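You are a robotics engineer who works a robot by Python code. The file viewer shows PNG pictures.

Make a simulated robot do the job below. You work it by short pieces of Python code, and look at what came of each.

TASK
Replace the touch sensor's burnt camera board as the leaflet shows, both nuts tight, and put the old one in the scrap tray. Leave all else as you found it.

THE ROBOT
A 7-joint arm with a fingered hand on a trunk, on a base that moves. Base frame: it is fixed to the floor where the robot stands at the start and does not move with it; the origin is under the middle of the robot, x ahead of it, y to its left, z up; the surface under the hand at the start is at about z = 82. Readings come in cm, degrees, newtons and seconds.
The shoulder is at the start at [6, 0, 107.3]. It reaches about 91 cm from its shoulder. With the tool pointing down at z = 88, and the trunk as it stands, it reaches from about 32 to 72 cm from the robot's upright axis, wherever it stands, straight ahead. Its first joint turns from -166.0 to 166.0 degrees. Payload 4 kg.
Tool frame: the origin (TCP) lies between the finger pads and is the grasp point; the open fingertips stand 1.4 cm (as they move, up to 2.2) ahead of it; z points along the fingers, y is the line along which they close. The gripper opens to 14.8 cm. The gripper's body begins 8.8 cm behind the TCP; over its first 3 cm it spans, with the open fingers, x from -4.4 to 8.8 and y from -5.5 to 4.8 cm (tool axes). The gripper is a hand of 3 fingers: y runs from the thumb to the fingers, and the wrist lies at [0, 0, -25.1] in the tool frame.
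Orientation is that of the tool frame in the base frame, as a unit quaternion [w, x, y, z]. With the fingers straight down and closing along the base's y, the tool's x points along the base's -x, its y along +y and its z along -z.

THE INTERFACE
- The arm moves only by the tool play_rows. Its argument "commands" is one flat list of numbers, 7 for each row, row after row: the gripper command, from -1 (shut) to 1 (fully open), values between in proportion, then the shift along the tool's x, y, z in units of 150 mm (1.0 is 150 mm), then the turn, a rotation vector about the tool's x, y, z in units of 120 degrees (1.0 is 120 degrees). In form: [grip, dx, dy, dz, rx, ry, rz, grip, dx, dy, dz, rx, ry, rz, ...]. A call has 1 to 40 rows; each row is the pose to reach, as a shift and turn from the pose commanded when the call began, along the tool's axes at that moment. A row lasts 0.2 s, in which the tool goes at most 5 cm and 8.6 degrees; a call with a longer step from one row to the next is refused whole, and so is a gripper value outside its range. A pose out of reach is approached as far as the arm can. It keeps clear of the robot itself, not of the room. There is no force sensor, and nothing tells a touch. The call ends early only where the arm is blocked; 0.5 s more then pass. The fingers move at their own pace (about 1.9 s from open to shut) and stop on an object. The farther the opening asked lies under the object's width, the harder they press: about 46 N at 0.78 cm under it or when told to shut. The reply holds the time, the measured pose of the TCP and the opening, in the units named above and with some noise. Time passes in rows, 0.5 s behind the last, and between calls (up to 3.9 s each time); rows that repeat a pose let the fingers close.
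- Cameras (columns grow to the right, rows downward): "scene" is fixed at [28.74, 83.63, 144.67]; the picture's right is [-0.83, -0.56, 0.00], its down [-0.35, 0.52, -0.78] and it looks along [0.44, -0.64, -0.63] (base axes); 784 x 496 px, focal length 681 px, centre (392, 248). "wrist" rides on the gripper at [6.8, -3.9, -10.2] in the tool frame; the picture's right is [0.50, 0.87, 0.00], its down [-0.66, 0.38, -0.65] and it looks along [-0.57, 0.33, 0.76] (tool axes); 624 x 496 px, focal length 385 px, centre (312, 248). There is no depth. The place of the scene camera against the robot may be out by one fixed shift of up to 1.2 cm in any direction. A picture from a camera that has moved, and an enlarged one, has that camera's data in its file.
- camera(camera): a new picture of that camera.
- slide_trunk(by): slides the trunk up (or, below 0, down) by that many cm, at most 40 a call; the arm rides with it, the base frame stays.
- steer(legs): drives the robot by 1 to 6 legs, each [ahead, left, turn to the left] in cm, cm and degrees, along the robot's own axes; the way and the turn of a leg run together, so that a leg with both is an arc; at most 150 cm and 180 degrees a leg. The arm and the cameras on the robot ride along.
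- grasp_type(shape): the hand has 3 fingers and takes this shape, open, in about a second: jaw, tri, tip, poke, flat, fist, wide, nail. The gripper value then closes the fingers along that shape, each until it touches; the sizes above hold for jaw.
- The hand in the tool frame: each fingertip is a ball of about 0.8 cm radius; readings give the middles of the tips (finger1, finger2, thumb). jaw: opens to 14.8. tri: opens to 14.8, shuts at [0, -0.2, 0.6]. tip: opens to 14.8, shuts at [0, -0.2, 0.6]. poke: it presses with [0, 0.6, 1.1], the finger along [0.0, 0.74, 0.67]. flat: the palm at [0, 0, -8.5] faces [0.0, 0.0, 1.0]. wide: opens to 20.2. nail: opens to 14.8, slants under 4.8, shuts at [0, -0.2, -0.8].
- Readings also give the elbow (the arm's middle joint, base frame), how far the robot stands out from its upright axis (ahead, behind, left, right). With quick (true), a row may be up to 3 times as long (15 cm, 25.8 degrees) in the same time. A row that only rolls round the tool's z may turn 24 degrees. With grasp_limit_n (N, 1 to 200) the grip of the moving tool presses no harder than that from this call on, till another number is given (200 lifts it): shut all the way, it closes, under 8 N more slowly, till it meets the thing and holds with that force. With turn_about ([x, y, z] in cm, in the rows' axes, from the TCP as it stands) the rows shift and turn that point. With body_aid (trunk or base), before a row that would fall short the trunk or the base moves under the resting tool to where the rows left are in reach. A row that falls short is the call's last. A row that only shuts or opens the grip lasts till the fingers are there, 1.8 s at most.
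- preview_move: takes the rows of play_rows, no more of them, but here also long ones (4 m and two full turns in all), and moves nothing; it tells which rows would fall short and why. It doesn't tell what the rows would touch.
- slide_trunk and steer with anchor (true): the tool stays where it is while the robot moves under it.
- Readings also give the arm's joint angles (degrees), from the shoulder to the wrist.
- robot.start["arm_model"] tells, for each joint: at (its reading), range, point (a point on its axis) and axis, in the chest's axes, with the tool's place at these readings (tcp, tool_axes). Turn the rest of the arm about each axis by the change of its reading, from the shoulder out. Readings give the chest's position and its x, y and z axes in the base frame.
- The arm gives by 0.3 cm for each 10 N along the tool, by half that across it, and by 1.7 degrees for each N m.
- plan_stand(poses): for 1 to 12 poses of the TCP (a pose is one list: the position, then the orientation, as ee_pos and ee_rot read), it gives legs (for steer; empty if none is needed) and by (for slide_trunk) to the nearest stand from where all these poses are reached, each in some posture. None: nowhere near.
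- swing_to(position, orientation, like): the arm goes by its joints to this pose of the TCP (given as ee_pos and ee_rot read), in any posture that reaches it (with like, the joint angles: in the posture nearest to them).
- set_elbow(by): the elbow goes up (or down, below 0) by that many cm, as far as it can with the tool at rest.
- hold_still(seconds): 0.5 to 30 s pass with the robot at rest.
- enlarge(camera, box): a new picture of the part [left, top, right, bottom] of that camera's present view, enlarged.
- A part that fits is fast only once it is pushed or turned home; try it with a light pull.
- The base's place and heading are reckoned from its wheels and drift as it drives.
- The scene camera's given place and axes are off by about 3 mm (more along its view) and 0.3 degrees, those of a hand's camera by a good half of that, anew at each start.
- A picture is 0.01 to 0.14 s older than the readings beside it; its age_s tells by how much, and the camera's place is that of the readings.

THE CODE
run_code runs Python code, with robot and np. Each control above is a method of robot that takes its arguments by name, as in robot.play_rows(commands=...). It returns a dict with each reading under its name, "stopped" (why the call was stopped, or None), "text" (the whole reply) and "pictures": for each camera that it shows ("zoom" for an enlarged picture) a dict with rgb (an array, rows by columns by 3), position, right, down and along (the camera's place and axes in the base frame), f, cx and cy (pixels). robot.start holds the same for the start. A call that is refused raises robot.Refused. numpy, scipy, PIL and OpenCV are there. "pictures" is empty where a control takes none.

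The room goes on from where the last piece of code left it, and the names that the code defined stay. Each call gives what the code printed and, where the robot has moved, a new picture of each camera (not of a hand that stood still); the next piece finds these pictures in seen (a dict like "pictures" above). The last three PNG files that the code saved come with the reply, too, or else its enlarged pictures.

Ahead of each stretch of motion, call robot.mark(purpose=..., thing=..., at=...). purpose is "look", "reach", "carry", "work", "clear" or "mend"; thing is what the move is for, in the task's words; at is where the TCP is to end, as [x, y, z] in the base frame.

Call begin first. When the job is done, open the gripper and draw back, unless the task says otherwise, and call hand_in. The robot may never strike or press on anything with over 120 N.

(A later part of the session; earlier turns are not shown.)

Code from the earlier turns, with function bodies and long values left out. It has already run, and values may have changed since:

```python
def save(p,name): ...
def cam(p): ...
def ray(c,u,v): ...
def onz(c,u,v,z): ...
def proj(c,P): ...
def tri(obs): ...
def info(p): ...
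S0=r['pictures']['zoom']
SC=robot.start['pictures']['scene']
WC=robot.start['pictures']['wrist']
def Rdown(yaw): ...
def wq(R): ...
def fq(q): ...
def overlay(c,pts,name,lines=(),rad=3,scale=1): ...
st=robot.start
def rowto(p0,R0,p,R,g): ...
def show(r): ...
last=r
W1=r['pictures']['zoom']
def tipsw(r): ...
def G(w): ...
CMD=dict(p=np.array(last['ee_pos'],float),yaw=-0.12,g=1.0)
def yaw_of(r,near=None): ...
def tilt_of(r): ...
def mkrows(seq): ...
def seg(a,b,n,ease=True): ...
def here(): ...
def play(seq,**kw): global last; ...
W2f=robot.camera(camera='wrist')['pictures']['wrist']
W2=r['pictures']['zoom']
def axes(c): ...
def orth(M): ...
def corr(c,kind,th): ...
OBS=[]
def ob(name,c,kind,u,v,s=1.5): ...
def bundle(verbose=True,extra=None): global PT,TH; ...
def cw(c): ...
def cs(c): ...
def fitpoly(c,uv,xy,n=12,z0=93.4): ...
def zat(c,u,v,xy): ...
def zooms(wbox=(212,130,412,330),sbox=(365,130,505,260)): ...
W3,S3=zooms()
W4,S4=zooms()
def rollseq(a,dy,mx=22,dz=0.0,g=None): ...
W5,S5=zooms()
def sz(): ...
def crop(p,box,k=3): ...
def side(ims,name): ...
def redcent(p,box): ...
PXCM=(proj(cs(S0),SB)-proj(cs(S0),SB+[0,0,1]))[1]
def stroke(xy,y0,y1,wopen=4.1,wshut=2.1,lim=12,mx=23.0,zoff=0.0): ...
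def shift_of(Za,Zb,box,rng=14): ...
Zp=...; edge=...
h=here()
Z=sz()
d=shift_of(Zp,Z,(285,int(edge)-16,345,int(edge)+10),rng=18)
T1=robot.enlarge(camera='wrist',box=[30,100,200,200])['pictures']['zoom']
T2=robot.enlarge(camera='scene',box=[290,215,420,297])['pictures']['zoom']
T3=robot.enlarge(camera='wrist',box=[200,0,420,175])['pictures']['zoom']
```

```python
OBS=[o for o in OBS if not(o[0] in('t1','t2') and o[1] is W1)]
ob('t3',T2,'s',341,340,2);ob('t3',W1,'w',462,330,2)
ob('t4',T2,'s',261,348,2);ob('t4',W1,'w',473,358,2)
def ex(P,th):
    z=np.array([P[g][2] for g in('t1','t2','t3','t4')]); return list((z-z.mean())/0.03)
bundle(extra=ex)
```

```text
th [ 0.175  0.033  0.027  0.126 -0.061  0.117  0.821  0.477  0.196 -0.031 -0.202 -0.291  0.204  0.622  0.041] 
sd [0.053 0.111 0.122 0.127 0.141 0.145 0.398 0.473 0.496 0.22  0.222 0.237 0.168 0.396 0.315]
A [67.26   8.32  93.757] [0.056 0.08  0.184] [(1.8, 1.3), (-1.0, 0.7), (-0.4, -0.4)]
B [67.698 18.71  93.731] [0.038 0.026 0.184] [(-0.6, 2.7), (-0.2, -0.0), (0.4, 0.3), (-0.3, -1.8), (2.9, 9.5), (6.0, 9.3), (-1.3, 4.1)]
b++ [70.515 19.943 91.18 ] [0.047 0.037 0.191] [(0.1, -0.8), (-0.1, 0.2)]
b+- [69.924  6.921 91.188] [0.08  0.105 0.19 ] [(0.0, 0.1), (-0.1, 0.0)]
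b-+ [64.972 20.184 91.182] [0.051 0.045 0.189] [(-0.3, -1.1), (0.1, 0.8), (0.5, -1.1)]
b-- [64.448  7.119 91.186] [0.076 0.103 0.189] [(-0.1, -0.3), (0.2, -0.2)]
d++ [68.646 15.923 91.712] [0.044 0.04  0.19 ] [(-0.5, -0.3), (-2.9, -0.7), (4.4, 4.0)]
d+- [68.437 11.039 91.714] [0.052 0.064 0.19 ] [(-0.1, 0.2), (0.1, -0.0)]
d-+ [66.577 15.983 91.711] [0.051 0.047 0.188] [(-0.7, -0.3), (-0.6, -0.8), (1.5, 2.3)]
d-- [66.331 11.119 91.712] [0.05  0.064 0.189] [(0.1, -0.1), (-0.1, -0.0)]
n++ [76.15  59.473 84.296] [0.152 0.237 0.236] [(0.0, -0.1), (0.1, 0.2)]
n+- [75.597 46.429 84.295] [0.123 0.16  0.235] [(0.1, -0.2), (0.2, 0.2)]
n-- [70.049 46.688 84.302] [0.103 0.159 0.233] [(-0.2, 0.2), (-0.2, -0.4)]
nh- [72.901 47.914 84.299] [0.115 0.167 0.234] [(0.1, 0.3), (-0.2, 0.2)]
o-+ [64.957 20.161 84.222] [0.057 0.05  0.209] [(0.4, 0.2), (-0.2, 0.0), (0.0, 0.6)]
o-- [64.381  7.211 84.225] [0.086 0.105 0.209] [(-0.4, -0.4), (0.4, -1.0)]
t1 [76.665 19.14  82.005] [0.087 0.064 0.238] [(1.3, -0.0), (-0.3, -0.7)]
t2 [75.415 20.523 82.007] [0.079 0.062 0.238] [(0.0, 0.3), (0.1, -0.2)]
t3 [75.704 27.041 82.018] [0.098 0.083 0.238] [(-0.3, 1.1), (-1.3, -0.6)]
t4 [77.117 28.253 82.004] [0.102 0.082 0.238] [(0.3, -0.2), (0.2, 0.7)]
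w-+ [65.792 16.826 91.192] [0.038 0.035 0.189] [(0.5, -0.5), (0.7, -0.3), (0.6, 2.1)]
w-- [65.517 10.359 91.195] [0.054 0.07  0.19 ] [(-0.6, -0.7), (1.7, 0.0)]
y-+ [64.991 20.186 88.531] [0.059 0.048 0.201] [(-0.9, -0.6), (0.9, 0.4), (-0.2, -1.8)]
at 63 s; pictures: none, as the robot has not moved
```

```python
def bez(a,b,h0,h1,n,gs=None):
    # smooth arc from pose a to pose b, leaving upward by h0 and arriving downward from h1
    P0=np.array(a[0],float);P3=np.array(b[0],float);P1=P0+[0,0,h0];P2=P3+[0,0,h1]
    t=np.linspace(0,1,400)[:,None];C=(1-t)**3*P0+3*(1-t)**2*t*P1+3*(1-t)*t**2*P2+t**3*P3
    L=np.r_[0,np.cumsum(np.linalg.norm(np.diff(C,axis=0),axis=1))];L/=L[-1]
    w=np.minimum(1,np.minimum(np.arange(1,n+1),np.arange(n,0,-1))*0.28);s=np.cumsum(w)/w.sum()
    return [(np.array([np.interp(x,L,C[:,k]) for k in range(3)]),a[1]+(b[1]-a[1])*x,a[2]+(b[2]-a[2])*x) for x in s]
def steps(seq):
    q=[here()]+seq
    print('rows',len(seq),'max step',max(np.linalg.norm(q[i+1][0]-q[i][0]) for i in range(len(seq))).round(2),'max turn',round(max(abs(q[i+1][1]-q[i][1]) for i in range(len(seq))),1))
NB=np.array([58.0,33.5])
robot.mark(purpose='carry',thing='nut',at=[NB[0],NB[1],83.5])
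h=here(); a=(h[0]+[0,0,1.2],h[1],h[2]); b=(np.r_[NB,84.6],-70,h[2]); c=(np.r_[NB,83.55],-70,h[2])
seq=seg(h,a,2,False)+bez(a,b,5,13,18)+seg(b,c,2,False)
steps(seq); r=play(seq)
def szoom(P,w=130,name='a.png'):
    u,v=proj(cs(SC),P); u=min(max(u,w/2),784-w/2); hh=w*496/784; v=min(max(v,hh/2),496-hh/2)
    z=robot.enlarge(camera='scene',box=[int(u-w/2),int(v-hh/2),int(u-w/2)+w,int(v-hh/2)+int(hh)])['pictures']['zoom']
    if name: save(z,name)
    return z
def wzoom(box=(232,140,392,300),name='b.png'):
    z=robot.enlarge(camera='wrist',box=list(box))['pictures']['zoom']
    if name: save(z,name)
    return z
Z=szoom(np.r_[NB,83.5]);Wz=wzoom()
```

```text
rows 22 max step 1.71 max turn 8.2
t 67.4 cmd [58.   33.5  83.55] -70.0 | meas [57.77, 33.56, 83.43] -69.48 tilt [-0.16 -0.03] w 2.68 tips [[1.76, 0.88, 0.52], [-1.79, 0.83, 0.52], [0.03, -1.96, 0.61]] q [-5.1, 34.9, -5.9, 109.9, 5.9, 35.7, -24.9] stopped None
at 67 s; pictures: scene, wrist, a.png, b.png
```

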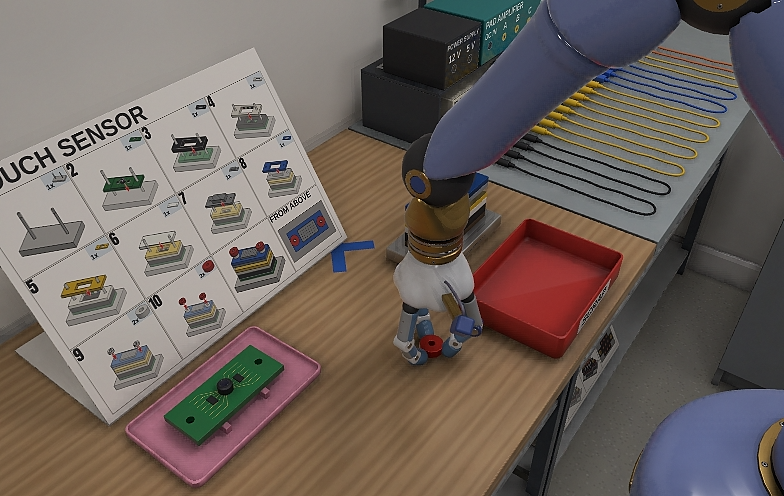

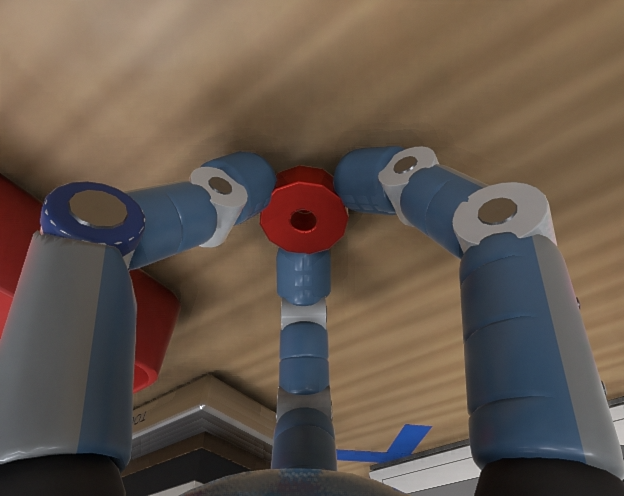

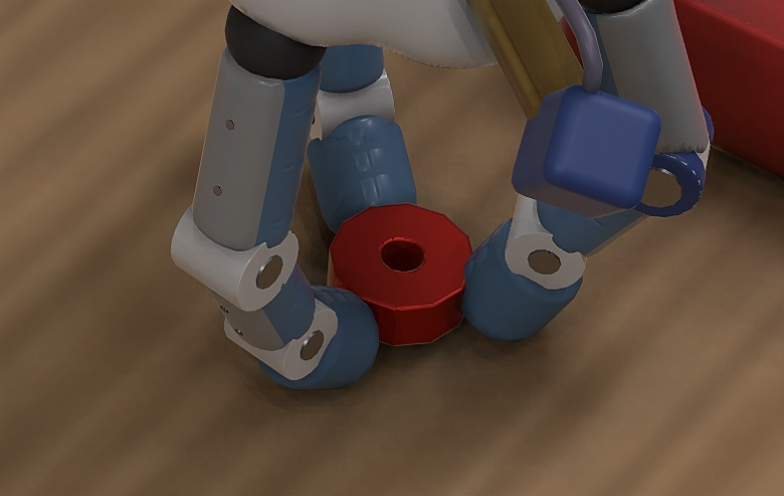

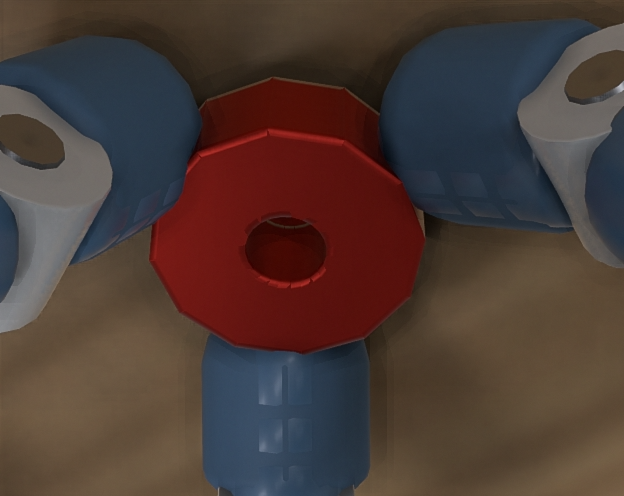

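```python
print(tri([(cs(Z),402,255),(cw(Wz),286,250)]))
for i in range(4):
    c=robot.camera(camera='wrist')['pictures']['wrist']; print(c['position'],c['along'])
print(last['text'])
```

```text
(array([57.7  , 33.601, 83.686]), array([0.05, 0.05]))
[51.95 38.48 93.74] [ 0.502 -0.415 -0.758]
[51.95 38.48 93.74] [ 0.502 -0.415 -0.758]
[51.95 38.48 93.74] [ 0.502 -0.415 -0.758]
[51.95 38.48 93.74] [ 0.502 -0.415 -0.758]
time_s: 67.4
ee_pos: [57.77, 33.56, 83.43]
ee_rot: [-0.001, 0.57, 0.822, -0.001]
grip_width: 2.68
shape: jaw
fingertips: [[1.76, 0.88, 0.52], [-1.79, 0.83, 0.52], [0.03, -1.96, 0.61]]
joint angles: [-5.1, 34.9, -5.9, 109.9, 5.9, 35.7, -24.9]
elbow: [36.04, 34.73, 132.87]
joints allow a turn about the tool's z of: [240.0, -200.0]
trunk travel left (down, up): [-50.8, 8.2]
robot x, y, heading: [7.86, 33.21, -0.1]
stands out: [55.2, 32.3, 33.7, 32.0]
chest position: [7.92, 33.17, 107.29]
chest axes: [[1.0, 0.0022, 0.0], [-0.0022, 1.0, -0.0001], [0.0, 0.0001, 1.0]]
at 67 s; pictures: none, as the robot has not moved
```

```python
SA=PT['A'].copy();SB=np.array([67.72,18.715,93.74])
robot.mark(purpose='clear',thing='nut',at=[NB[0],NB[1],85.5])
h=here()
seq=[(h[0],h[1],G(3.1)),(h[0]+[0,0,0.1],h[1],G(4.4)),(h[0]+[0,0,0.6],h[1],G(4.4)),(h[0]+[0,0,2.0],h[1],G(4.4))]
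r=play(seq)
Wn1=wzoom(name='b.png');Zn1=szoom(np.r_[NB,83])
robot.mark(purpose='reach',thing='second nut',at=[SA[0],SA[1],93.6])
b=(np.array([SA[0],SA[1],95.8]),-287.2,G(4.4))
seq=bez(here(),b,17,6,17)
steps(seq)
for p,_,_ in seq:
    if np.linalg.norm(p[:2]-SB[:2])<8: print(p,end='')
r=play(seq,quick=True)
WA1=wzoom((232,110,392,270),name='c.png')
```

```text
t 68.9 cmd [58.   33.5  85.55] -70.0 | meas [57.89, 33.58, 85.49] -69.89 tilt [-0.09  0.07] w 4.59 tips [[2.54, 1.54, 0.61], [-2.57, 1.56, 0.56], [0.01, -3.03, 0.59]] q [-5.4, 32.5, -6.3, 109.7, 5.5, 38.2, -24.2] stopped None
rows 17 max step 2.51 max turn 15.1
[62.033 22.534 98.928][62.883 20.223 99.418][63.745 17.878 99.657][64.612 15.521 99.642][65.472 13.182 99.34 ][66.305 10.916 98.66 ]t 72.8 cmd [67.26  8.32 95.8 ] -287.2 | meas [67.24, 8.2, 95.6] -287.31 tilt [ 0.07 -0.09] w 4.58 tips [[2.54, 1.54, 0.61], [-2.57, 1.56, 0.56], [0.01, -3.03, 0.59]] q [1.0, 55.6, -51.5, 62.6, 41.1, 78.6, 151.3] stopped None
at 73 s; pictures: scene, wrist, b.png, a.png, c.png
```

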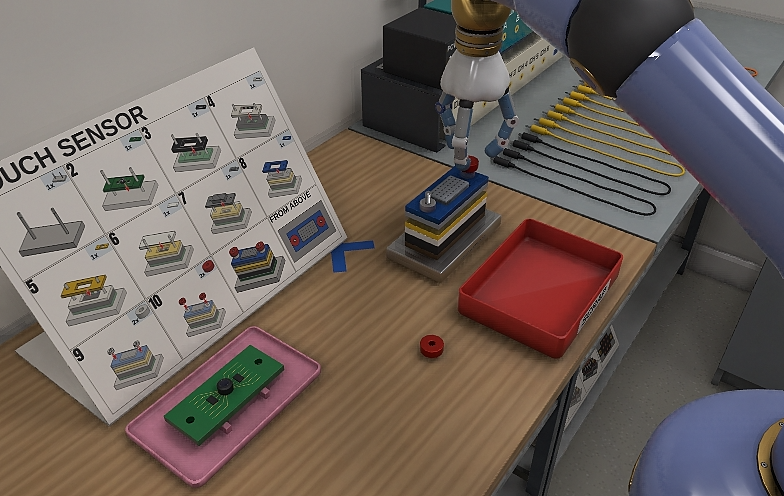

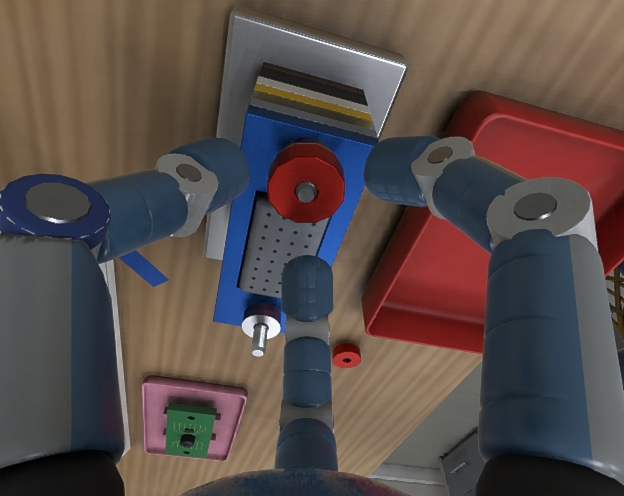

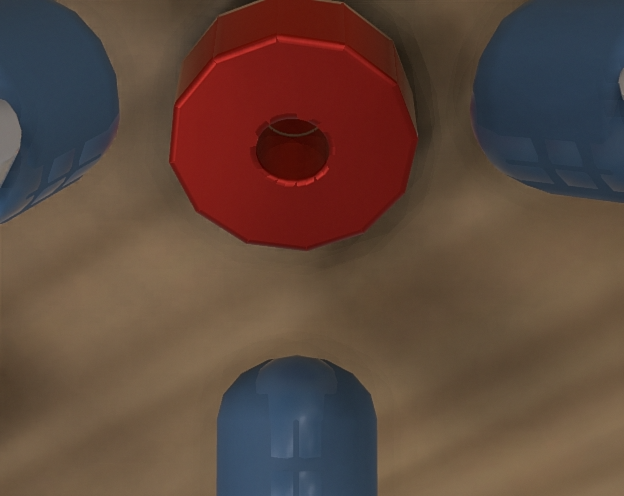

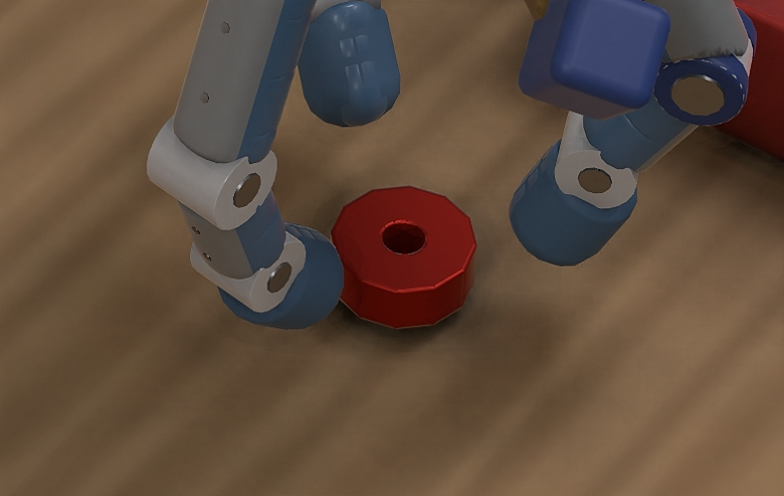

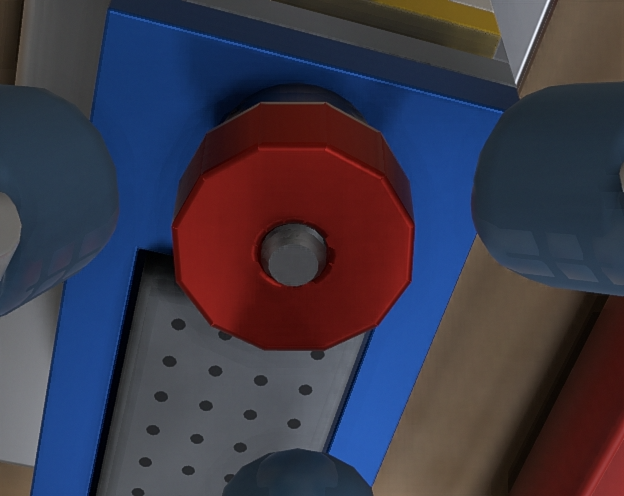

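```python
def cmdcam(c,r=None,cmd=None):
    # wrist picture re-posed at the commanded pose instead of the noisy reading
    r=r or last; cmd=cmd or CMD; c=cw(c)
    Rm=fq(r['ee_rot']);Rc=Rdown(cmd['yaw']);D=(Rc*Rm.inv()).as_matrix()
    c['position']=cmd['p']+D@(c['position']-np.array(r['ee_pos']))
    for k in('right','down','along'): c[k]=D@c[k]
    return c
print('A by reading',onz(cw(WA1),293,262,93.75),'by command',onz(cmdcam(WA1),293,262,93.75))
print('nut on table',onz(cw(Wn1),293,151,83.08),onz(cs(Zn1),404,238,83.08),tri([(cw(Wn1),293,151),(cs(Zn1),404,238)]))
WA1b=wzoom((200,280,380,390),'b.png')
Z=sz();save(Z,'a.png');ZA0=Z
```

```text
A by reading [67.439  8.31  93.75 ] by command [67.432  8.559 93.75 ]
nut on table [58.029 33.467 83.08 ] [57.983 33.07  83.08 ] (array([57.55 , 33.879, 84.068]), array([0.019, 0.019]))
at 73 s; pictures: b.png, a.png
```

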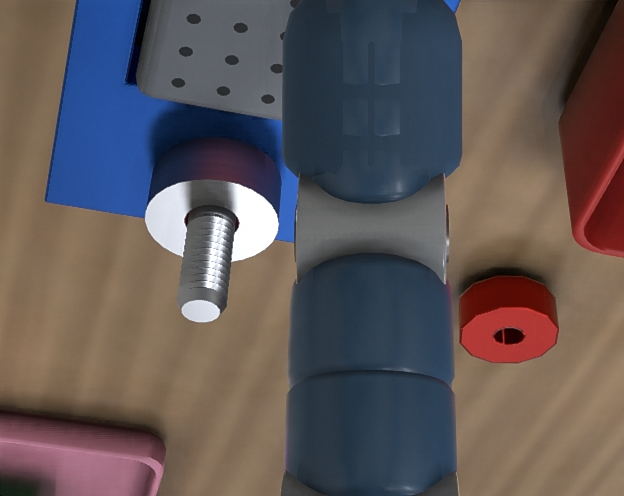

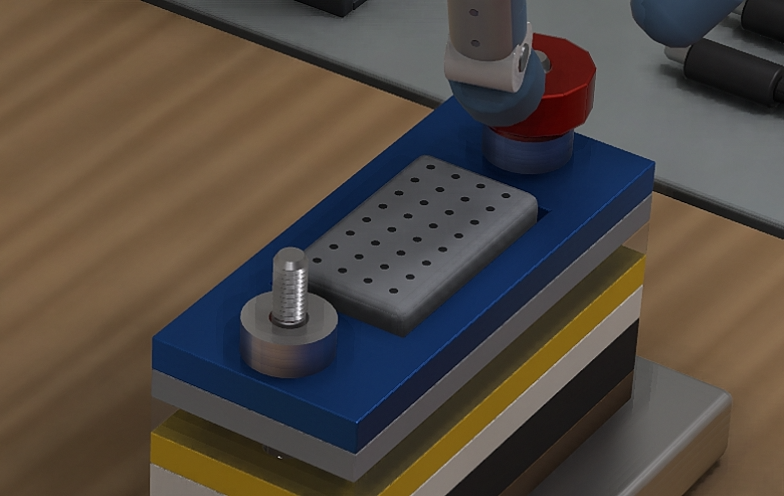

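```python
R0=fq(st['ee_rot'])
MP=np.array([6.66,-3.87,-10.17]); MA=orth(R0.inv().as_matrix()@axes(WC))
def atcmd(c,cmd=None):
    cmd=cmd or CMD; c=dict(c); R=Rdown(cmd['yaw']).as_matrix()
    c['position']=cmd['p']+R@MP; c['right'],c['down'],c['along']=(R@MA).T
    return c
def implied(c):
    R=orth(axes(c))@MA.T; x=R[:,0]
    return c['position']-R@MP, round(float(np.degrees(np.arctan2(-x[1],-x[0]))),2), np.degrees(R[:2,2])
for n,c in dict(W1=W1,W2=W2,W3=W3,W4=W4,W5=W5,T1=T1,Wz=Wz,Wn1=Wn1,WA1=WA1,seen=seen['wrist']).items(): print(n,implied(c))
print(onz(cw(atcmd(WA1)),293,262,93.75),onz(cw(atcmd(WA1b)),201,311,93.75),onz(cw(WA1b),201,311,93.75))
print(onz(cw(atcmd(WA1b)),509,336,83.08),onz(cw(WA1b),509,336,83.08))
```

```text
W1 (array([52.023, 19.069, 97.635]), 0.08, array([ 0.046, -0.006]))
W2 (array([68.081, 18.511, 97.539]), 125.06, array([-0.089, -0.041]))
W3 (array([67.908, 18.609, 93.406]), 103.0, array([-0.02 , -0.056]))
W4 (array([67.968, 18.706, 93.519]), 147.89, array([0.089, 0.192]))
W5 (array([67.581, 18.743, 93.484]), 26.78, array([-0.001,  0.038]))
T1 (array([67.755, 18.638, 94.451]), 56.2, array([-0.027,  0.006]))
Wz (array([57.88 , 33.604, 83.55 ]), -69.51, array([-0.153,  0.045]))
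Wn1 (array([58.002, 33.612, 85.38 ]), -69.9, array([-0.063,  0.036]))
WA1 (array([67.37 ,  8.225, 95.584]), 72.67, array([ 0.005, -0.2  ]))
seen (array([67.37 ,  8.225, 95.584]), 72.67, array([ 0.005, -0.2  ]))
[67.302  8.549 93.75 ] [67.712 19.144 93.75 ] [67.868 18.662 93.75 ]
[57.498 34.389 83.08 ] [57.818 33.821 83.08 ]
at 73 s; pictures: none, as the robot has not moved
```

```python
SA=np.array([67.30,8.33,93.75])
tgt=(np.array([SA[0],SA[1],93.7]),-287.2,G(4.4))
seq=seg(here(),tgt,4)+[(tgt[0],tgt[1],G(2.1)),(tgt[0],tgt[1],G(2.1))]
r=play(seq,grasp_limit_n=25)
WA2=wzoom(name='b.png')
assert 2.5<r['grip_width']<3.1
robot.mark(purpose='work',thing='second nut',at=[SA[0],SA[1],93.7])
h=here();s1_=seg(h,(h[0],h[1]+25,h[2]),4,False)
r=play(s1_+rollseq(s1_[-1],46-s1_[-1][1],mx=22))
NUT=dict(turn=333.0,top=93.58+0.115)
Z=sz();print('stack',shift_of(S0,Z,(330,405,400,470)));side([crop(S0,(445,0,625,200),3),crop(Z,(445,0,625,200),3)],'a.png')
```

```text
t 74.9 cmd [67.3   8.33 93.7 ] -287.2 | meas [67.28, 8.35, 93.66] -287.09 tilt [-0.02 -0.16] w 3.11 tips [[1.68, 0.97, 0.39], [-1.63, 1.03, 0.4], [0.07, -1.79, 0.37]] q [0.7, 56.8, -50.7, 64.1, 41.7, 76.1, 150.7] stopped None
Traceback (most recent call last):
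  File "code32", line 7, in <module>
    assert 2.5<r['grip_width']<3.1
           ^^^^^^^^^^^^^^^^^^^^^^^
AssertionError
at 75 s; pictures: scene, wrist, b.png
```

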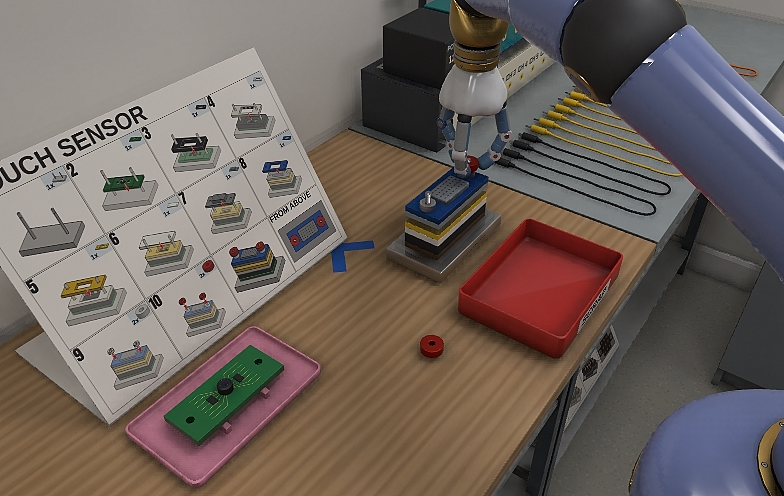

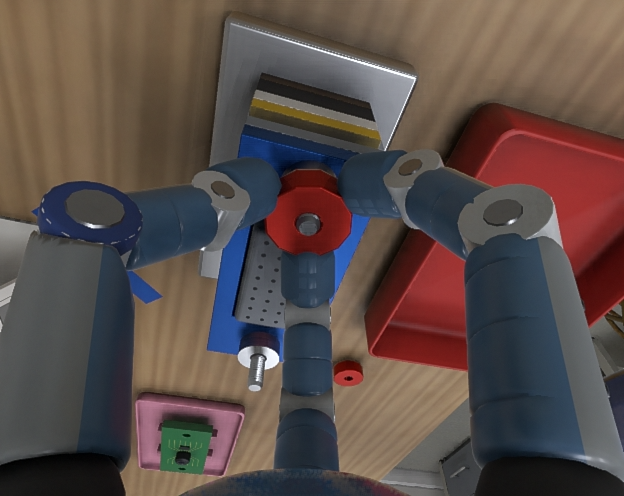

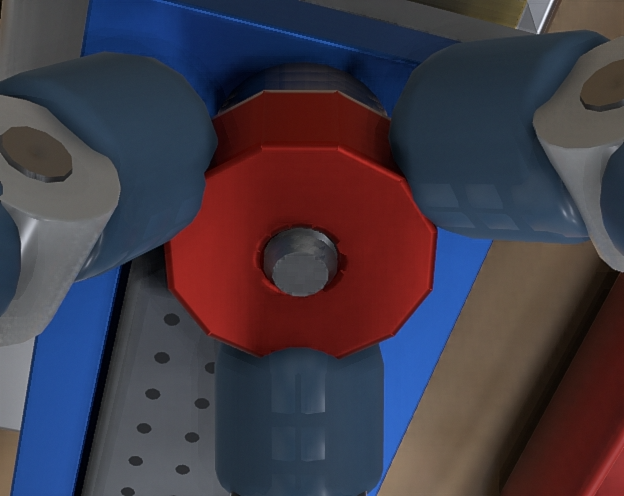

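```python
robot.mark(purpose='work',thing='second nut',at=[SA[0],SA[1],94.2])
h=here();s1_=seg(h,(h[0],h[1]+25,h[2]),4,False)
r=play(s1_+rollseq(s1_[-1],46-s1_[-1][1],mx=22))
NUT=dict(turn=333.0,top=93.58+0.115)
Z=sz();print('stack',shift_of(S0,Z,(330,405,400,470)));ims=[crop(S0,(445,0,625,200),2),crop(Z,(445,0,625,200),2)]
assert max(abs(x) for x in shift_of(S0,Z,(330,405,400,470))[:2])<5
Zp=Z;edge=95
for i in range(2):
    r=stroke(SA,-284,46,zoff=0.1)
    Z=sz(); ims.append(crop(Z,(445,0,625,200),2))
    d=shift_of(Zp,Z,(525,int(edge)-16,580,int(edge)+10)); edge+=d[1]
    print(NUT,'rise',-d[1]/PXCM,d,'stack',shift_of(S0,Z,(330,405,400,470)));Zp=Z
    if r['stopped']: break
side(ims,'a.png')
```

```text
t 79.3 cmd [67.3   8.33 93.7 ] 46.0 | meas [67.32, 8.26, 93.75] 46.16 tilt [-0.06 -0.15] w 3.05 tips [[1.68, 0.97, 0.39], [-1.72, 0.98, 0.43], [0.02, -1.77, 0.27]] q [33.2, 48.5, 15.6, 63.9, -12.7, 69.2, -154.3] stopped None
stack (0.13, -0.94, 0.99)
t 88.5 cmd [67.3    8.33  93.845] 46.0 | meas [67.3, 8.46, 93.73] 46.41 tilt [0.06 0.15] w 2.92 tips [[1.86, 0.88, 0.53], [-1.72, 0.98, 0.43], [-0.07, -1.98, 0.5]] q [33.7, 48.6, 16.5, 63.9, -13.1, 69.2, -154.2] stopped None
{'turn': 663.0, 'top': 93.80958333333332} rise 0.10900826425334367 (-0.15, -4.13, 0.98) stack (0.12, -0.96, 0.99)
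t 97.8 cmd [67.3   8.33 93.96] 46.0 | meas [67.38, 8.39, 93.82] 46.16 tilt [-0.23 -0.35] w 2.75 tips [[1.86, 0.88, 0.53], [-1.62, 0.9, 0.56], [-0.07, -1.98, 0.5]] q [33.2, 48.6, 15.9, 63.5, -13.0, 69.5, -154.0] stopped None
{'turn': 993.0, 'top': 93.92416666666665} rise 0.10716066655413445 (0.05, -4.06, 0.99) stack (0.1, -0.96, 0.99)
at 98 s; pictures: scene, wrist, a.png
```

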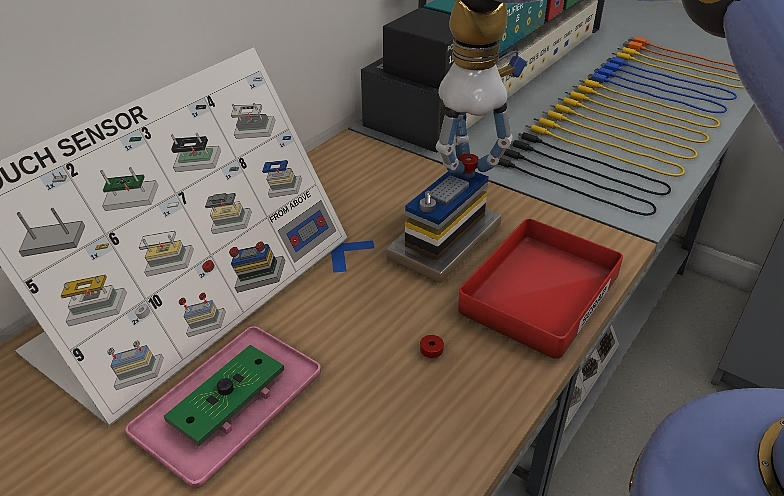

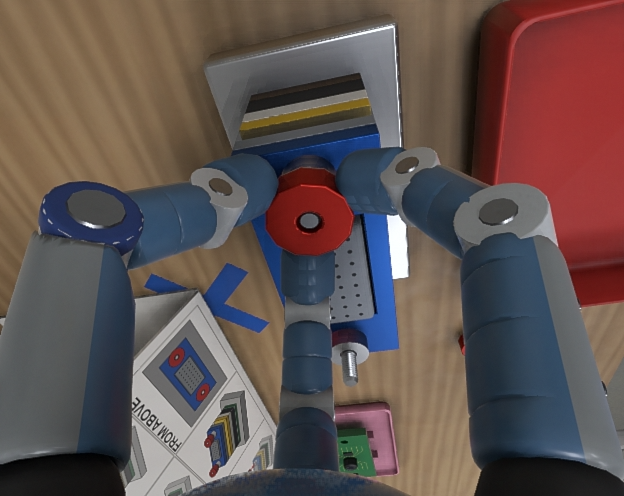

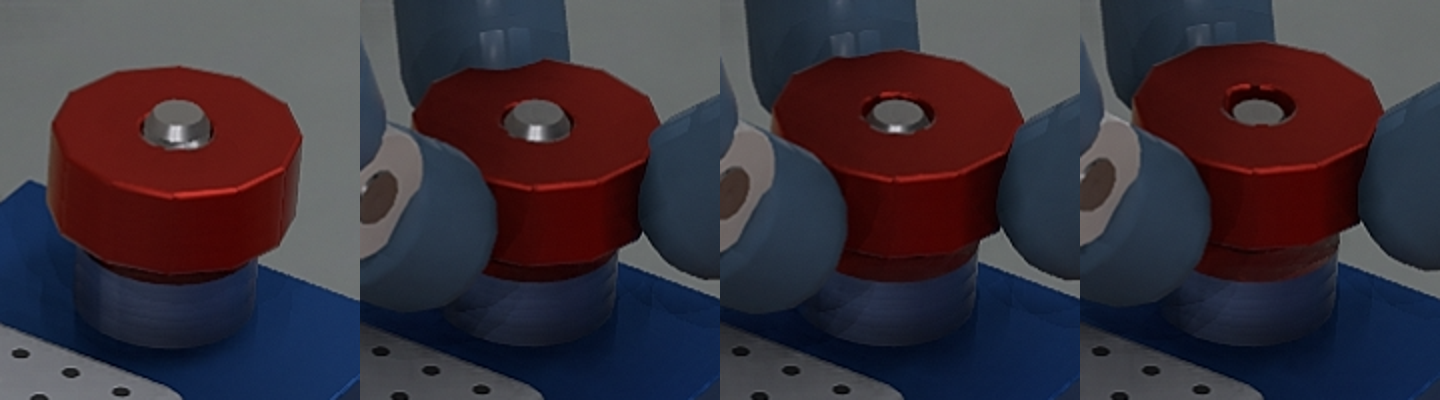

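```python
ims=[]
for zo in (0.1,0.4):
    r=stroke(SA,-284,46,zoff=zo)
    Z=sz(); ims.append(crop(Z,(445,0,625,200),2))
    d=shift_of(Zp,Z,(525,int(edge)-16,580,int(edge)+10)); edge+=d[1]
    print(NUT,'rise',-d[1]/PXCM,d,'stack',shift_of(S0,Z,(330,405,400,470)));Zp=Z
    assert not r['stopped']
h=here()
r=play(seg(h,(h[0]+[0,0,0.3],h[1],h[2]),2))
Z=sz(); ims.append(crop(Z,(445,0,625,200),2)); d=shift_of(Zp,Z,(525,int(edge)-16,580,int(edge)+10),rng=18); print('rise',-d[1]/PXCM,d,'stack',shift_of(S0,Z,(330,405,400,470)))
side(ims,'a.png');Wz=wzoom()
```

```text
t 107.2 cmd [67.3    8.33  94.074] 46.0 | meas [67.3, 8.37, 93.98] 46.26 tilt [ 0.15 -0.06] w 2.91 tips [[1.79, 1.01, 0.53], [-1.7, 1.01, 0.47], [-0.07, -1.98, 0.5]] q [33.3, 48.2, 15.7, 63.8, -12.6, 69.4, -154.3] stopped None
{'turn': 1323.0, 'top': 94.03874999999998} rise 0.10636883896875908 (-0.27, -4.03, 0.98) stack (0.11, -0.96, 0.99)
t 116.4 cmd [67.3    8.33  94.489] 46.0 | meas [67.24, 8.38, 94.34] 46.16 tilt [-0.13  0.32] w 2.78 tips [[1.68, 0.92, 0.53], [-1.7, 1.01, 0.47], [-0.07, -1.98, 0.5]] q [33.2, 48.1, 15.4, 63.2, -11.9, 70.2, -154.7] stopped None
{'turn': 1653.0, 'top': 94.15333333333331} rise 0.23834010319798868 (-0.27, -9.03, 0.99) stack (0.11, -0.96, 0.99)
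t 117.1 cmd [67.3    8.33  94.789] 46.0 | meas [67.15, 8.48, 94.8] 46.16 tilt [-0.13  0.32] w 2.79 tips [[1.68, 0.92, 0.53], [-1.66, 0.86, 0.46], [-0.07, -1.98, 0.5]] q [33.2, 47.9, 15.5, 63.1, -11.9, 70.6, -154.8] stopped None
rise 0.29350409164580665 (-0.49, -11.12, 0.98) stack (0.29, -0.78, 0.98)
at 117 s; pictures: scene, wrist, a.png, b.png
```

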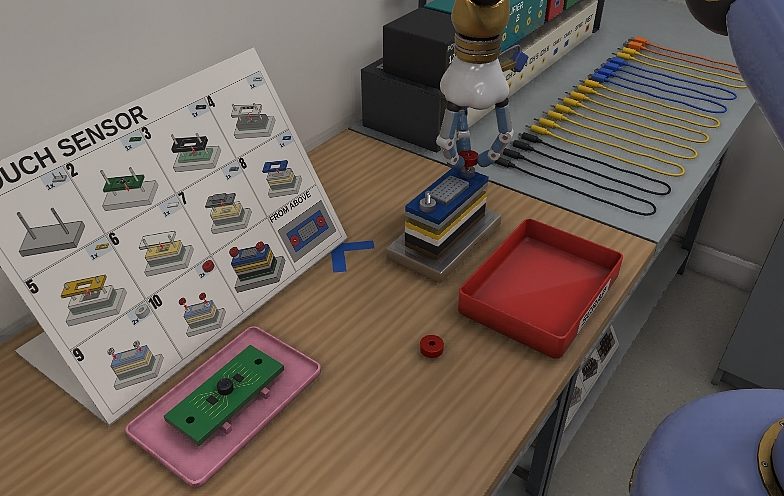

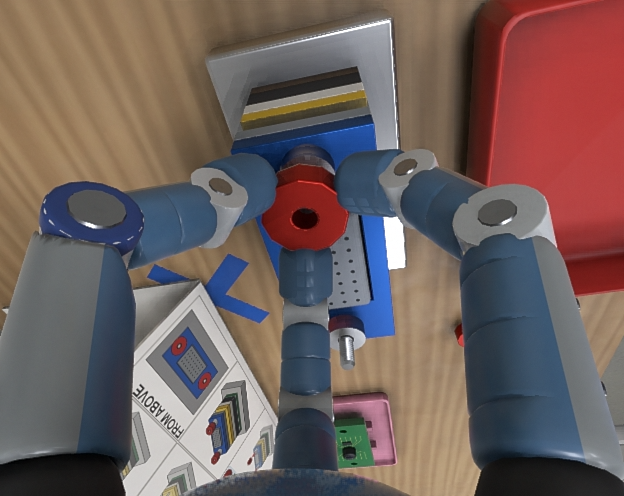

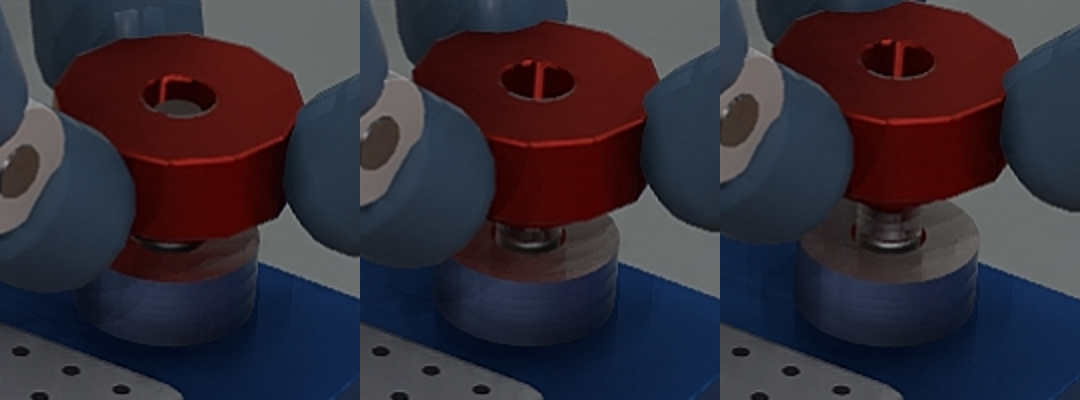

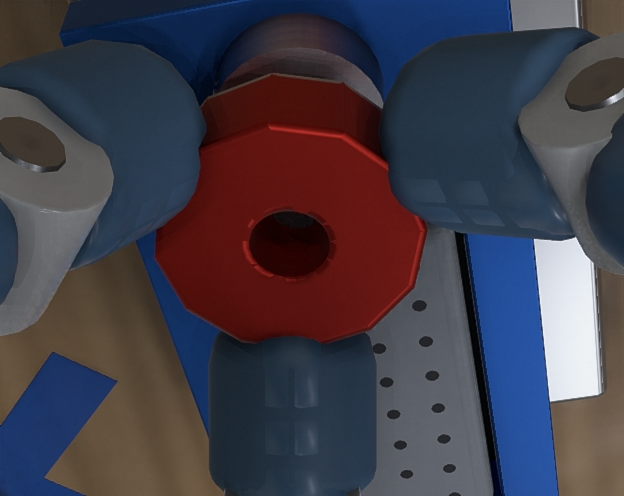

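```python
NA=np.array([51.0,34.0])
robot.mark(purpose='carry',thing='second nut',at=[NA[0],NA[1],83.55])
h=here(); a=(h[0]+[0,0,1.0],h[1],h[2]); b=(np.r_[NA,84.7],-75,h[2]); c=(np.r_[NA,83.58],-75,h[2])
seq=seg(h,a,2,False)+bez(a,b,6,14,18)+seg(b,c,2,False)+[c]
steps(seq)
print([p.round(1).tolist() for p,_,_ in seq])
r=play(seq)
robot.mark(purpose='clear',thing='second nut',at=[NA[0],NA[1],85.6])
h=here()
seq=[(h[0],h[1],G(3.1)),(h[0]+[0,0,0.1],h[1],G(4.4)),(h[0]+[0,0,0.6],h[1],G(4.4)),(h[0]+[0,0,2.0],h[1],G(4.4))]
r=play(seq)
Wn2=wzoom((232,100,392,260),name='b.png');CMDn2=dict(CMD)
ZS=szoom([67.5,13.5,88],w=190,name='a.png')
```

```text
rows 23 max step 2.48 max turn 7.9
[[67.3, 8.3, 95.3], [67.3, 8.3, 95.8], [67.2, 8.4, 96.5], [66.7, 9.2, 97.5], [65.7, 10.9, 98.2], [64.4, 12.9, 98.6], [63.1, 15.0, 98.7], [61.7, 17.1, 98.5], [60.4, 19.2, 98.2], [59.1, 21.2, 97.7], [57.8, 23.2, 97.1], [56.6, 25.2, 96.3], [55.4, 27.1, 95.3], [54.2, 28.9, 94.0], [53.1, 30.6, 92.6], [52.2, 32.1, 90.8], [51.5, 33.2, 88.7], [51.1, 33.8, 86.8], [51.0, 34.0, 85.4], [51.0, 34.0, 84.7], [51.0, 34.0, 84.1], [51.0, 34.0, 83.6], [51.0, 34.0, 83.6]]
t 121.8 cmd [51.   34.   83.58] -75.0 | meas [51.08, 33.95, 83.75] -74.79 tilt [-0.16 -0.02] w 2.67 tips [[1.68, 0.79, 0.51], [-1.82, 0.89, 0.53], [-0.07, -1.98, 0.5]] q [-4.2, 27.3, -3.6, 124.8, 3.5, 28.1, -17.2] stopped None
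t 123.2 cmd [51.   34.   85.58] -75.0 | meas [50.84, 33.91, 85.52] -74.73 tilt [0. 0.] w 4.57 tips [[2.6, 1.47, 0.57], [-2.65, 1.42, 0.45], [-0.01, -3.04, 0.61]] q [-4.4, 24.4, -3.8, 124.9, 3.1, 30.9, -16.9] stopped None
at 123 s; pictures: scene, wrist, b.png, a.png
```

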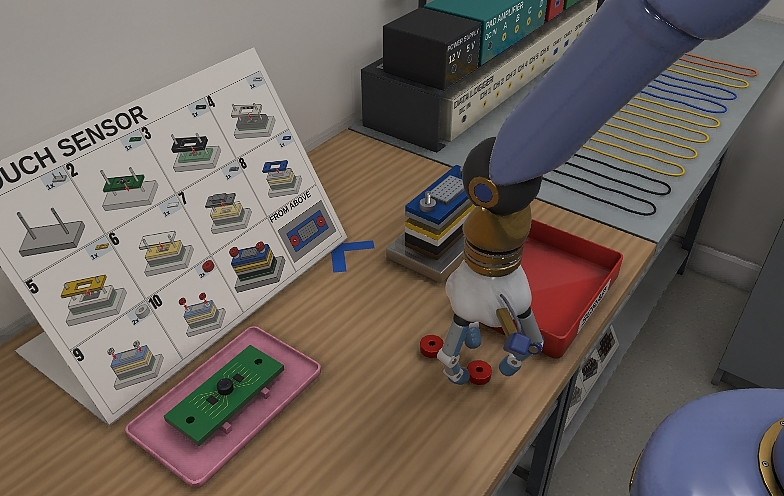

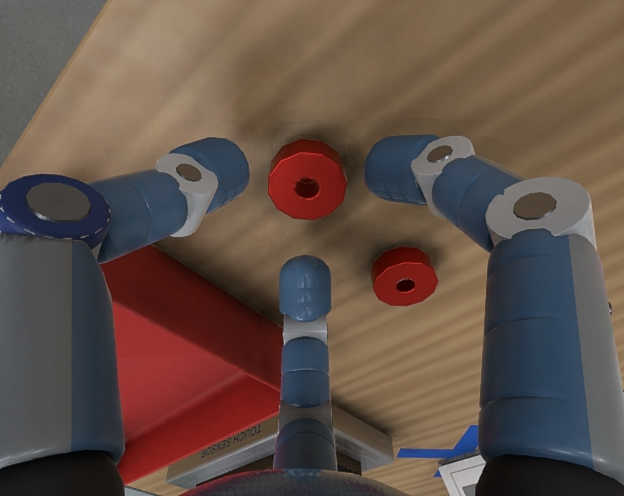

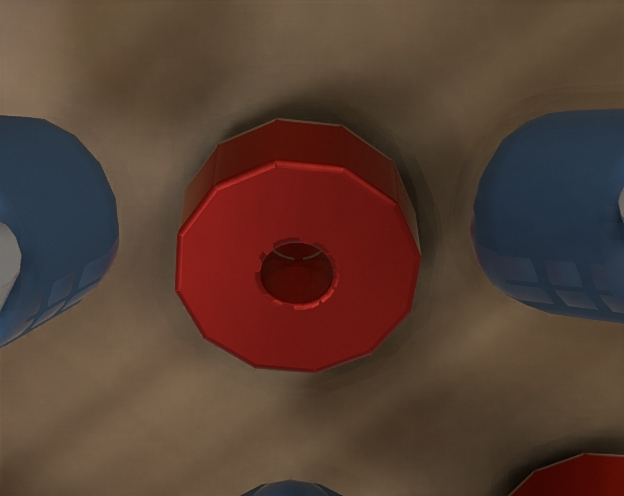

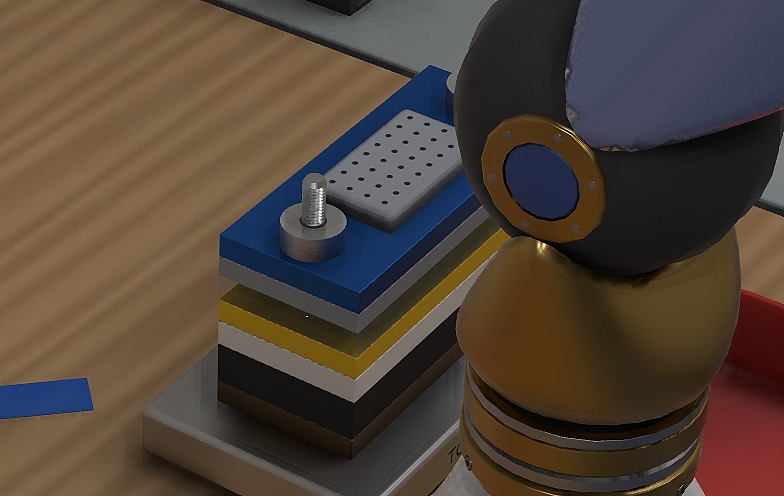

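```python
print('nutA',onz(cw(Wn2),297,271,83.08),onz(cw(atcmd(Wn2)),297,271,83.08),'nutB',onz(cw(seen['wrist']),405,285,83.08),onz(cw(atcmd(seen['wrist'])),405,285,83.08))
SB=np.array([67.73,18.70,93.75])
C=(SA+SB)/2; ang=np.degrees(np.arctan2(SB[0]-SA[0],SB[1]-SA[1])); YS=-90-ang
ty=Rdown(YS).apply([0,1,0]); GP=C[:2]+1.18*ty[:2]; print(C,YS,GP)
robot.mark(purpose='reach',thing='layers above the camera board',at=[GP[0],GP[1],86.55])
b=(np.r_[GP,96.3],YS,G(10.5))
seq=bez(here(),b,16,6,14); steps(seq)
print([p.round(1).tolist() for p,_,_ in seq])
r=play(seq+[b])
WP0=robot.camera(camera='wrist')['pictures']['wrist']
ZS=szoom([68,13.5,96],w=220,name='a.png')
```

```text
nutA [51.064 33.857 83.08 ] [51.096 33.837 83.08 ] nutB [58.12  33.319 83.08 ] [58.138 33.275 83.08 ]
[67.515 13.515 93.75 ] -92.37445315983715 [68.694 13.466]
rows 14 max step 3.16 max turn 1.5
[[51.0, 34.0, 86.5], [51.2, 33.8, 88.2], [51.7, 33.2, 90.7], [52.8, 31.9, 93.4], [54.3, 30.1, 95.6], [56.1, 28.1, 97.2], [58.0, 25.9, 98.4], [60.0, 23.6, 99.2], [62.0, 21.2, 99.7], [64.1, 18.8, 99.7], [66.1, 16.4, 99.3], [67.8, 14.6, 98.4], [68.6, 13.6, 97.2], [68.7, 13.5, 96.3]]
t 126.4 cmd [68.694 13.466 96.3  ] -92.4 | meas [68.7, 13.37, 96.36] -92.11 tilt [0. 0.] w 10.23 tips [[5.25, 3.02, 0.66], [-5.24, 3.04, 0.58], [-0.01, -6.01, 0.63]] q [14.3, 45.6, -10.5, 63.7, 7.8, 71.4, -22.0] stopped None
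at 126 s; pictures: scene, wrist, a.png
```

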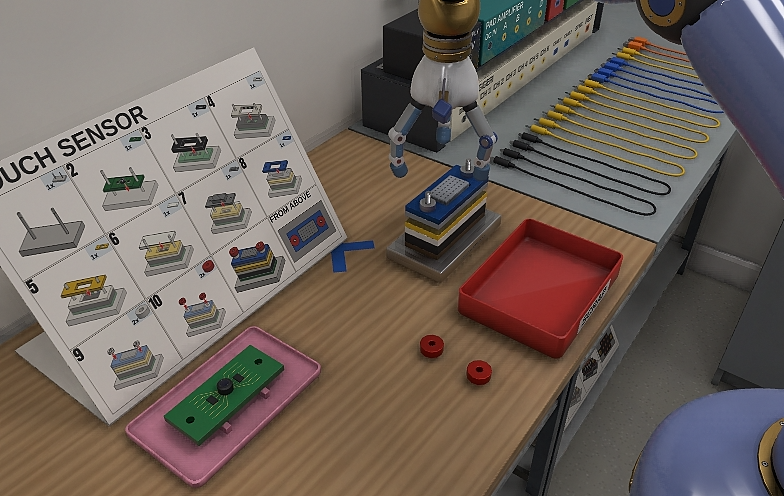

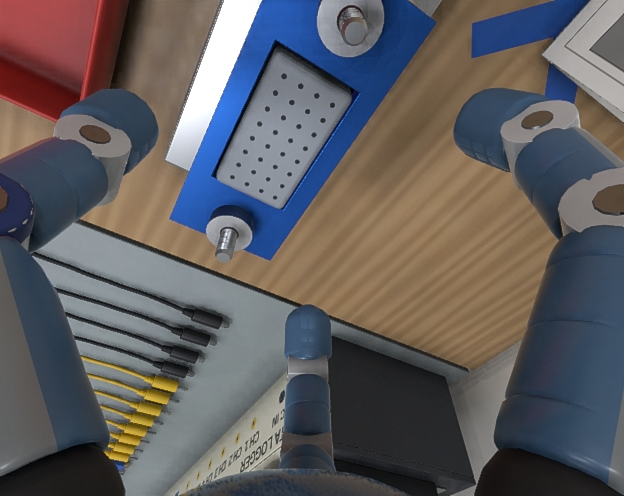

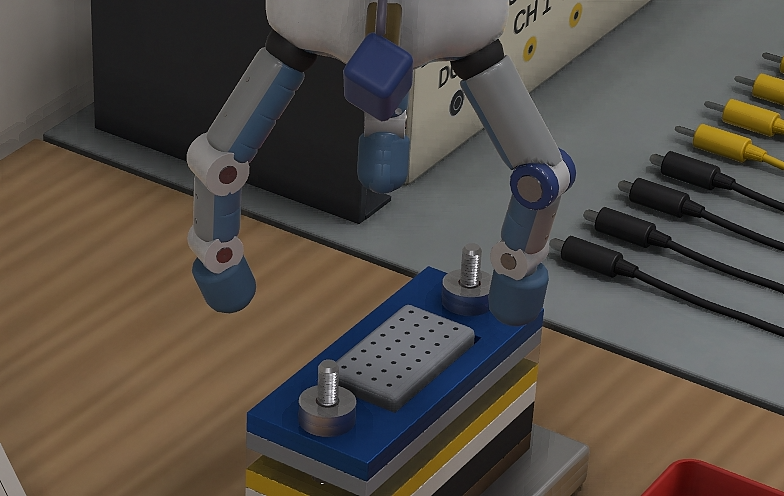

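```python
def totool(P,cmd=None):
    cmd=cmd or CMD; return Rdown(cmd['yaw']).inv().apply(np.array(P)-cmd['p'])
c=cw(atcmd(WP0))
print(implied(WP0))
for n,(u,v),z in [('A',(224,257),93.75),('B',(354,35),93.75),('b--',(170,219),91.19),('b+-',(270,260),91.19),('b++',(437,22),91.19)]: print(n,onz(c,u,v,z),onz(cw(WP0),u,v,z))
def onplane(c,u,v,P0,nrm):
    d=ray(c,u,v);p=c['position'];return p+d*((P0-p)@nrm)/(d@nrm)
Rc=Rdown(CMD['yaw'])
lat=np.array([0.5,-0.866,0]);rad=np.array([0.866,0.5,0])
for n,w_,s_ in [('distal',(536,120),(224,254)),('mid',(612,200),(228,174))]:
    P,e=tri([(c,*w_),(cs(ZS),*s_)]);t=totool(P);print(n,'r',t@rad,'lat',t@lat,'z',t[2],e)
    t=totool(onplane(c,*w_,CMD['p']+Rc.apply(lat*1.0),Rc.apply(lat)));print('   plane r',t@rad,'z',t[2])
c2=cw(atcmd(W2f,dict(p=np.array([68,18.6,97.5]),yaw=-235)))
cm=dict(p=np.array([68,18.6,97.5]),yaw=-235);R2=Rdown(-235)
for w_ in [(444,154),(542,205)]:
    t=totool(onplane(c2,*w_,cm['p']+R2.apply(lat*1.0),R2.apply(lat)),cm);print('at 5.3: r',t@rad,'z',t[2])
```

```text
(array([68.936, 13.559, 96.3  ]), -92.11, array([-0.03 , -0.014]))
A [67.106  8.336 93.75 ] [67.37  8.42 93.75]
B [67.597 18.553 93.75 ] [67.815 18.641 93.75 ]
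b-- [64.286  7.101 91.19 ] [64.554  7.17  91.19 ]
b+- [69.742  6.862 91.19 ] [70.011  6.958 91.19 ]
b++ [70.412 19.877 91.19 ] [70.622 19.977 91.19 ]
distal r 6.782924361431585 lat 0.6636905314836505 z -1.2925301116291052 [0.086 0.086]
   plane r 6.603160022676603 z -1.6748120615992832
mid r 6.645327724500794 lat 0.6280180902659156 z -4.582624362114075 [0.084 0.084]
   plane r 6.476342884258903 z -4.828351731855989
at 5.3: r 4.566462904055591 z -1.3183561286603407
at 5.3: r 5.597894028613105 z -4.3294590813653855
at 126 s; pictures: none, as the robot has not moved
```

```python
YS=-92.65; GP=np.array([68.58,13.42])
robot.mark(purpose='reach',thing='layers above the camera board',at=[GP[0],GP[1],86.55])
b=(np.r_[GP,86.55],YS,G(10.5))
seq=seg(here(),b,8)+[(b[0],YS,G(8.6))]
r=play(seq)
ZP1=szoom([67.5,14.5,88],w=130,name='a.png')
WP1=robot.camera(camera='wrist')['pictures']['wrist']
```

```text
t 129.9 cmd [68.58 13.42 86.55] -92.7 | meas [68.57, 13.51, 86.45] -92.59 tilt [-0.16  0.  ] w 8.51 tips [[4.27, 2.48, 0.61], [-4.4, 2.57, 0.63], [0.04, -5.08, 0.63]] q [14.5, 51.9, -9.5, 70.0, 8.7, 58.8, -22.3] stopped None
at 130 s; pictures: scene, wrist, a.png
```

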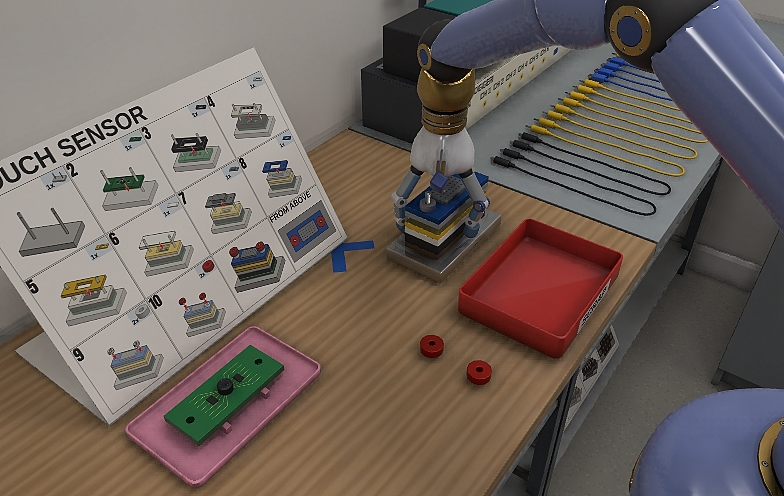

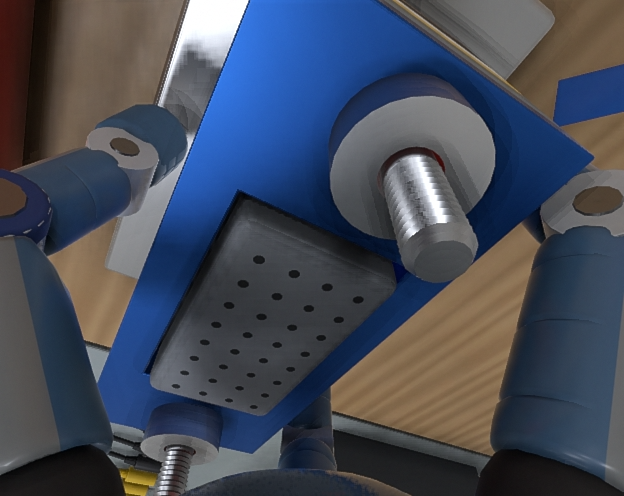

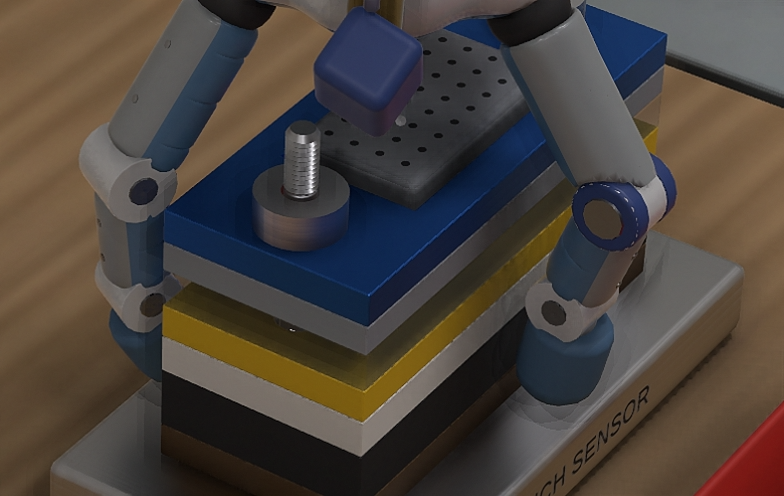

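```python
h=here()
r=play([(h[0],h[1],G(6.9))]*2,grasp_limit_n=20)
ZP2=szoom([67.5,14.5,88],w=130,name='a.png')
WP2=robot.camera(camera='wrist')['pictures']['wrist']
for n,b in dict(blue=(335,280,400,318),yellow=(335,395,400,440),black=(335,445,400,480),base=(690,250,750,320),spacer=(255,190,345,250),stud=(283,118,322,150)).items(): print(n,shift_of(ZP1,ZP2,b,rng=12))
```

```text
t 131.4 cmd [68.58 13.42 86.55] -92.7 | meas [68.62, 13.52, 86.48] -92.59 tilt [0. 0.] w 6.67 tips [[2.78, 2.12, 0.41], [-2.8, 2.13, 0.52], [-0.06, -4.5, 0.59]] q [14.5, 51.9, -9.5, 70.0, 8.7, 58.8, -22.3] stopped None
blue (0.65, 0.63, 0.97)
yellow (0.56, 0.55, 0.98)
black (0.93, 0.58, 0.99)
base (0.0, 0.01, 1.0)
spacer (0.15, 0.05, 0.99)
stud (-0.0, 0.0, 1.0)
at 131 s; pictures: scene, wrist, a.png
```

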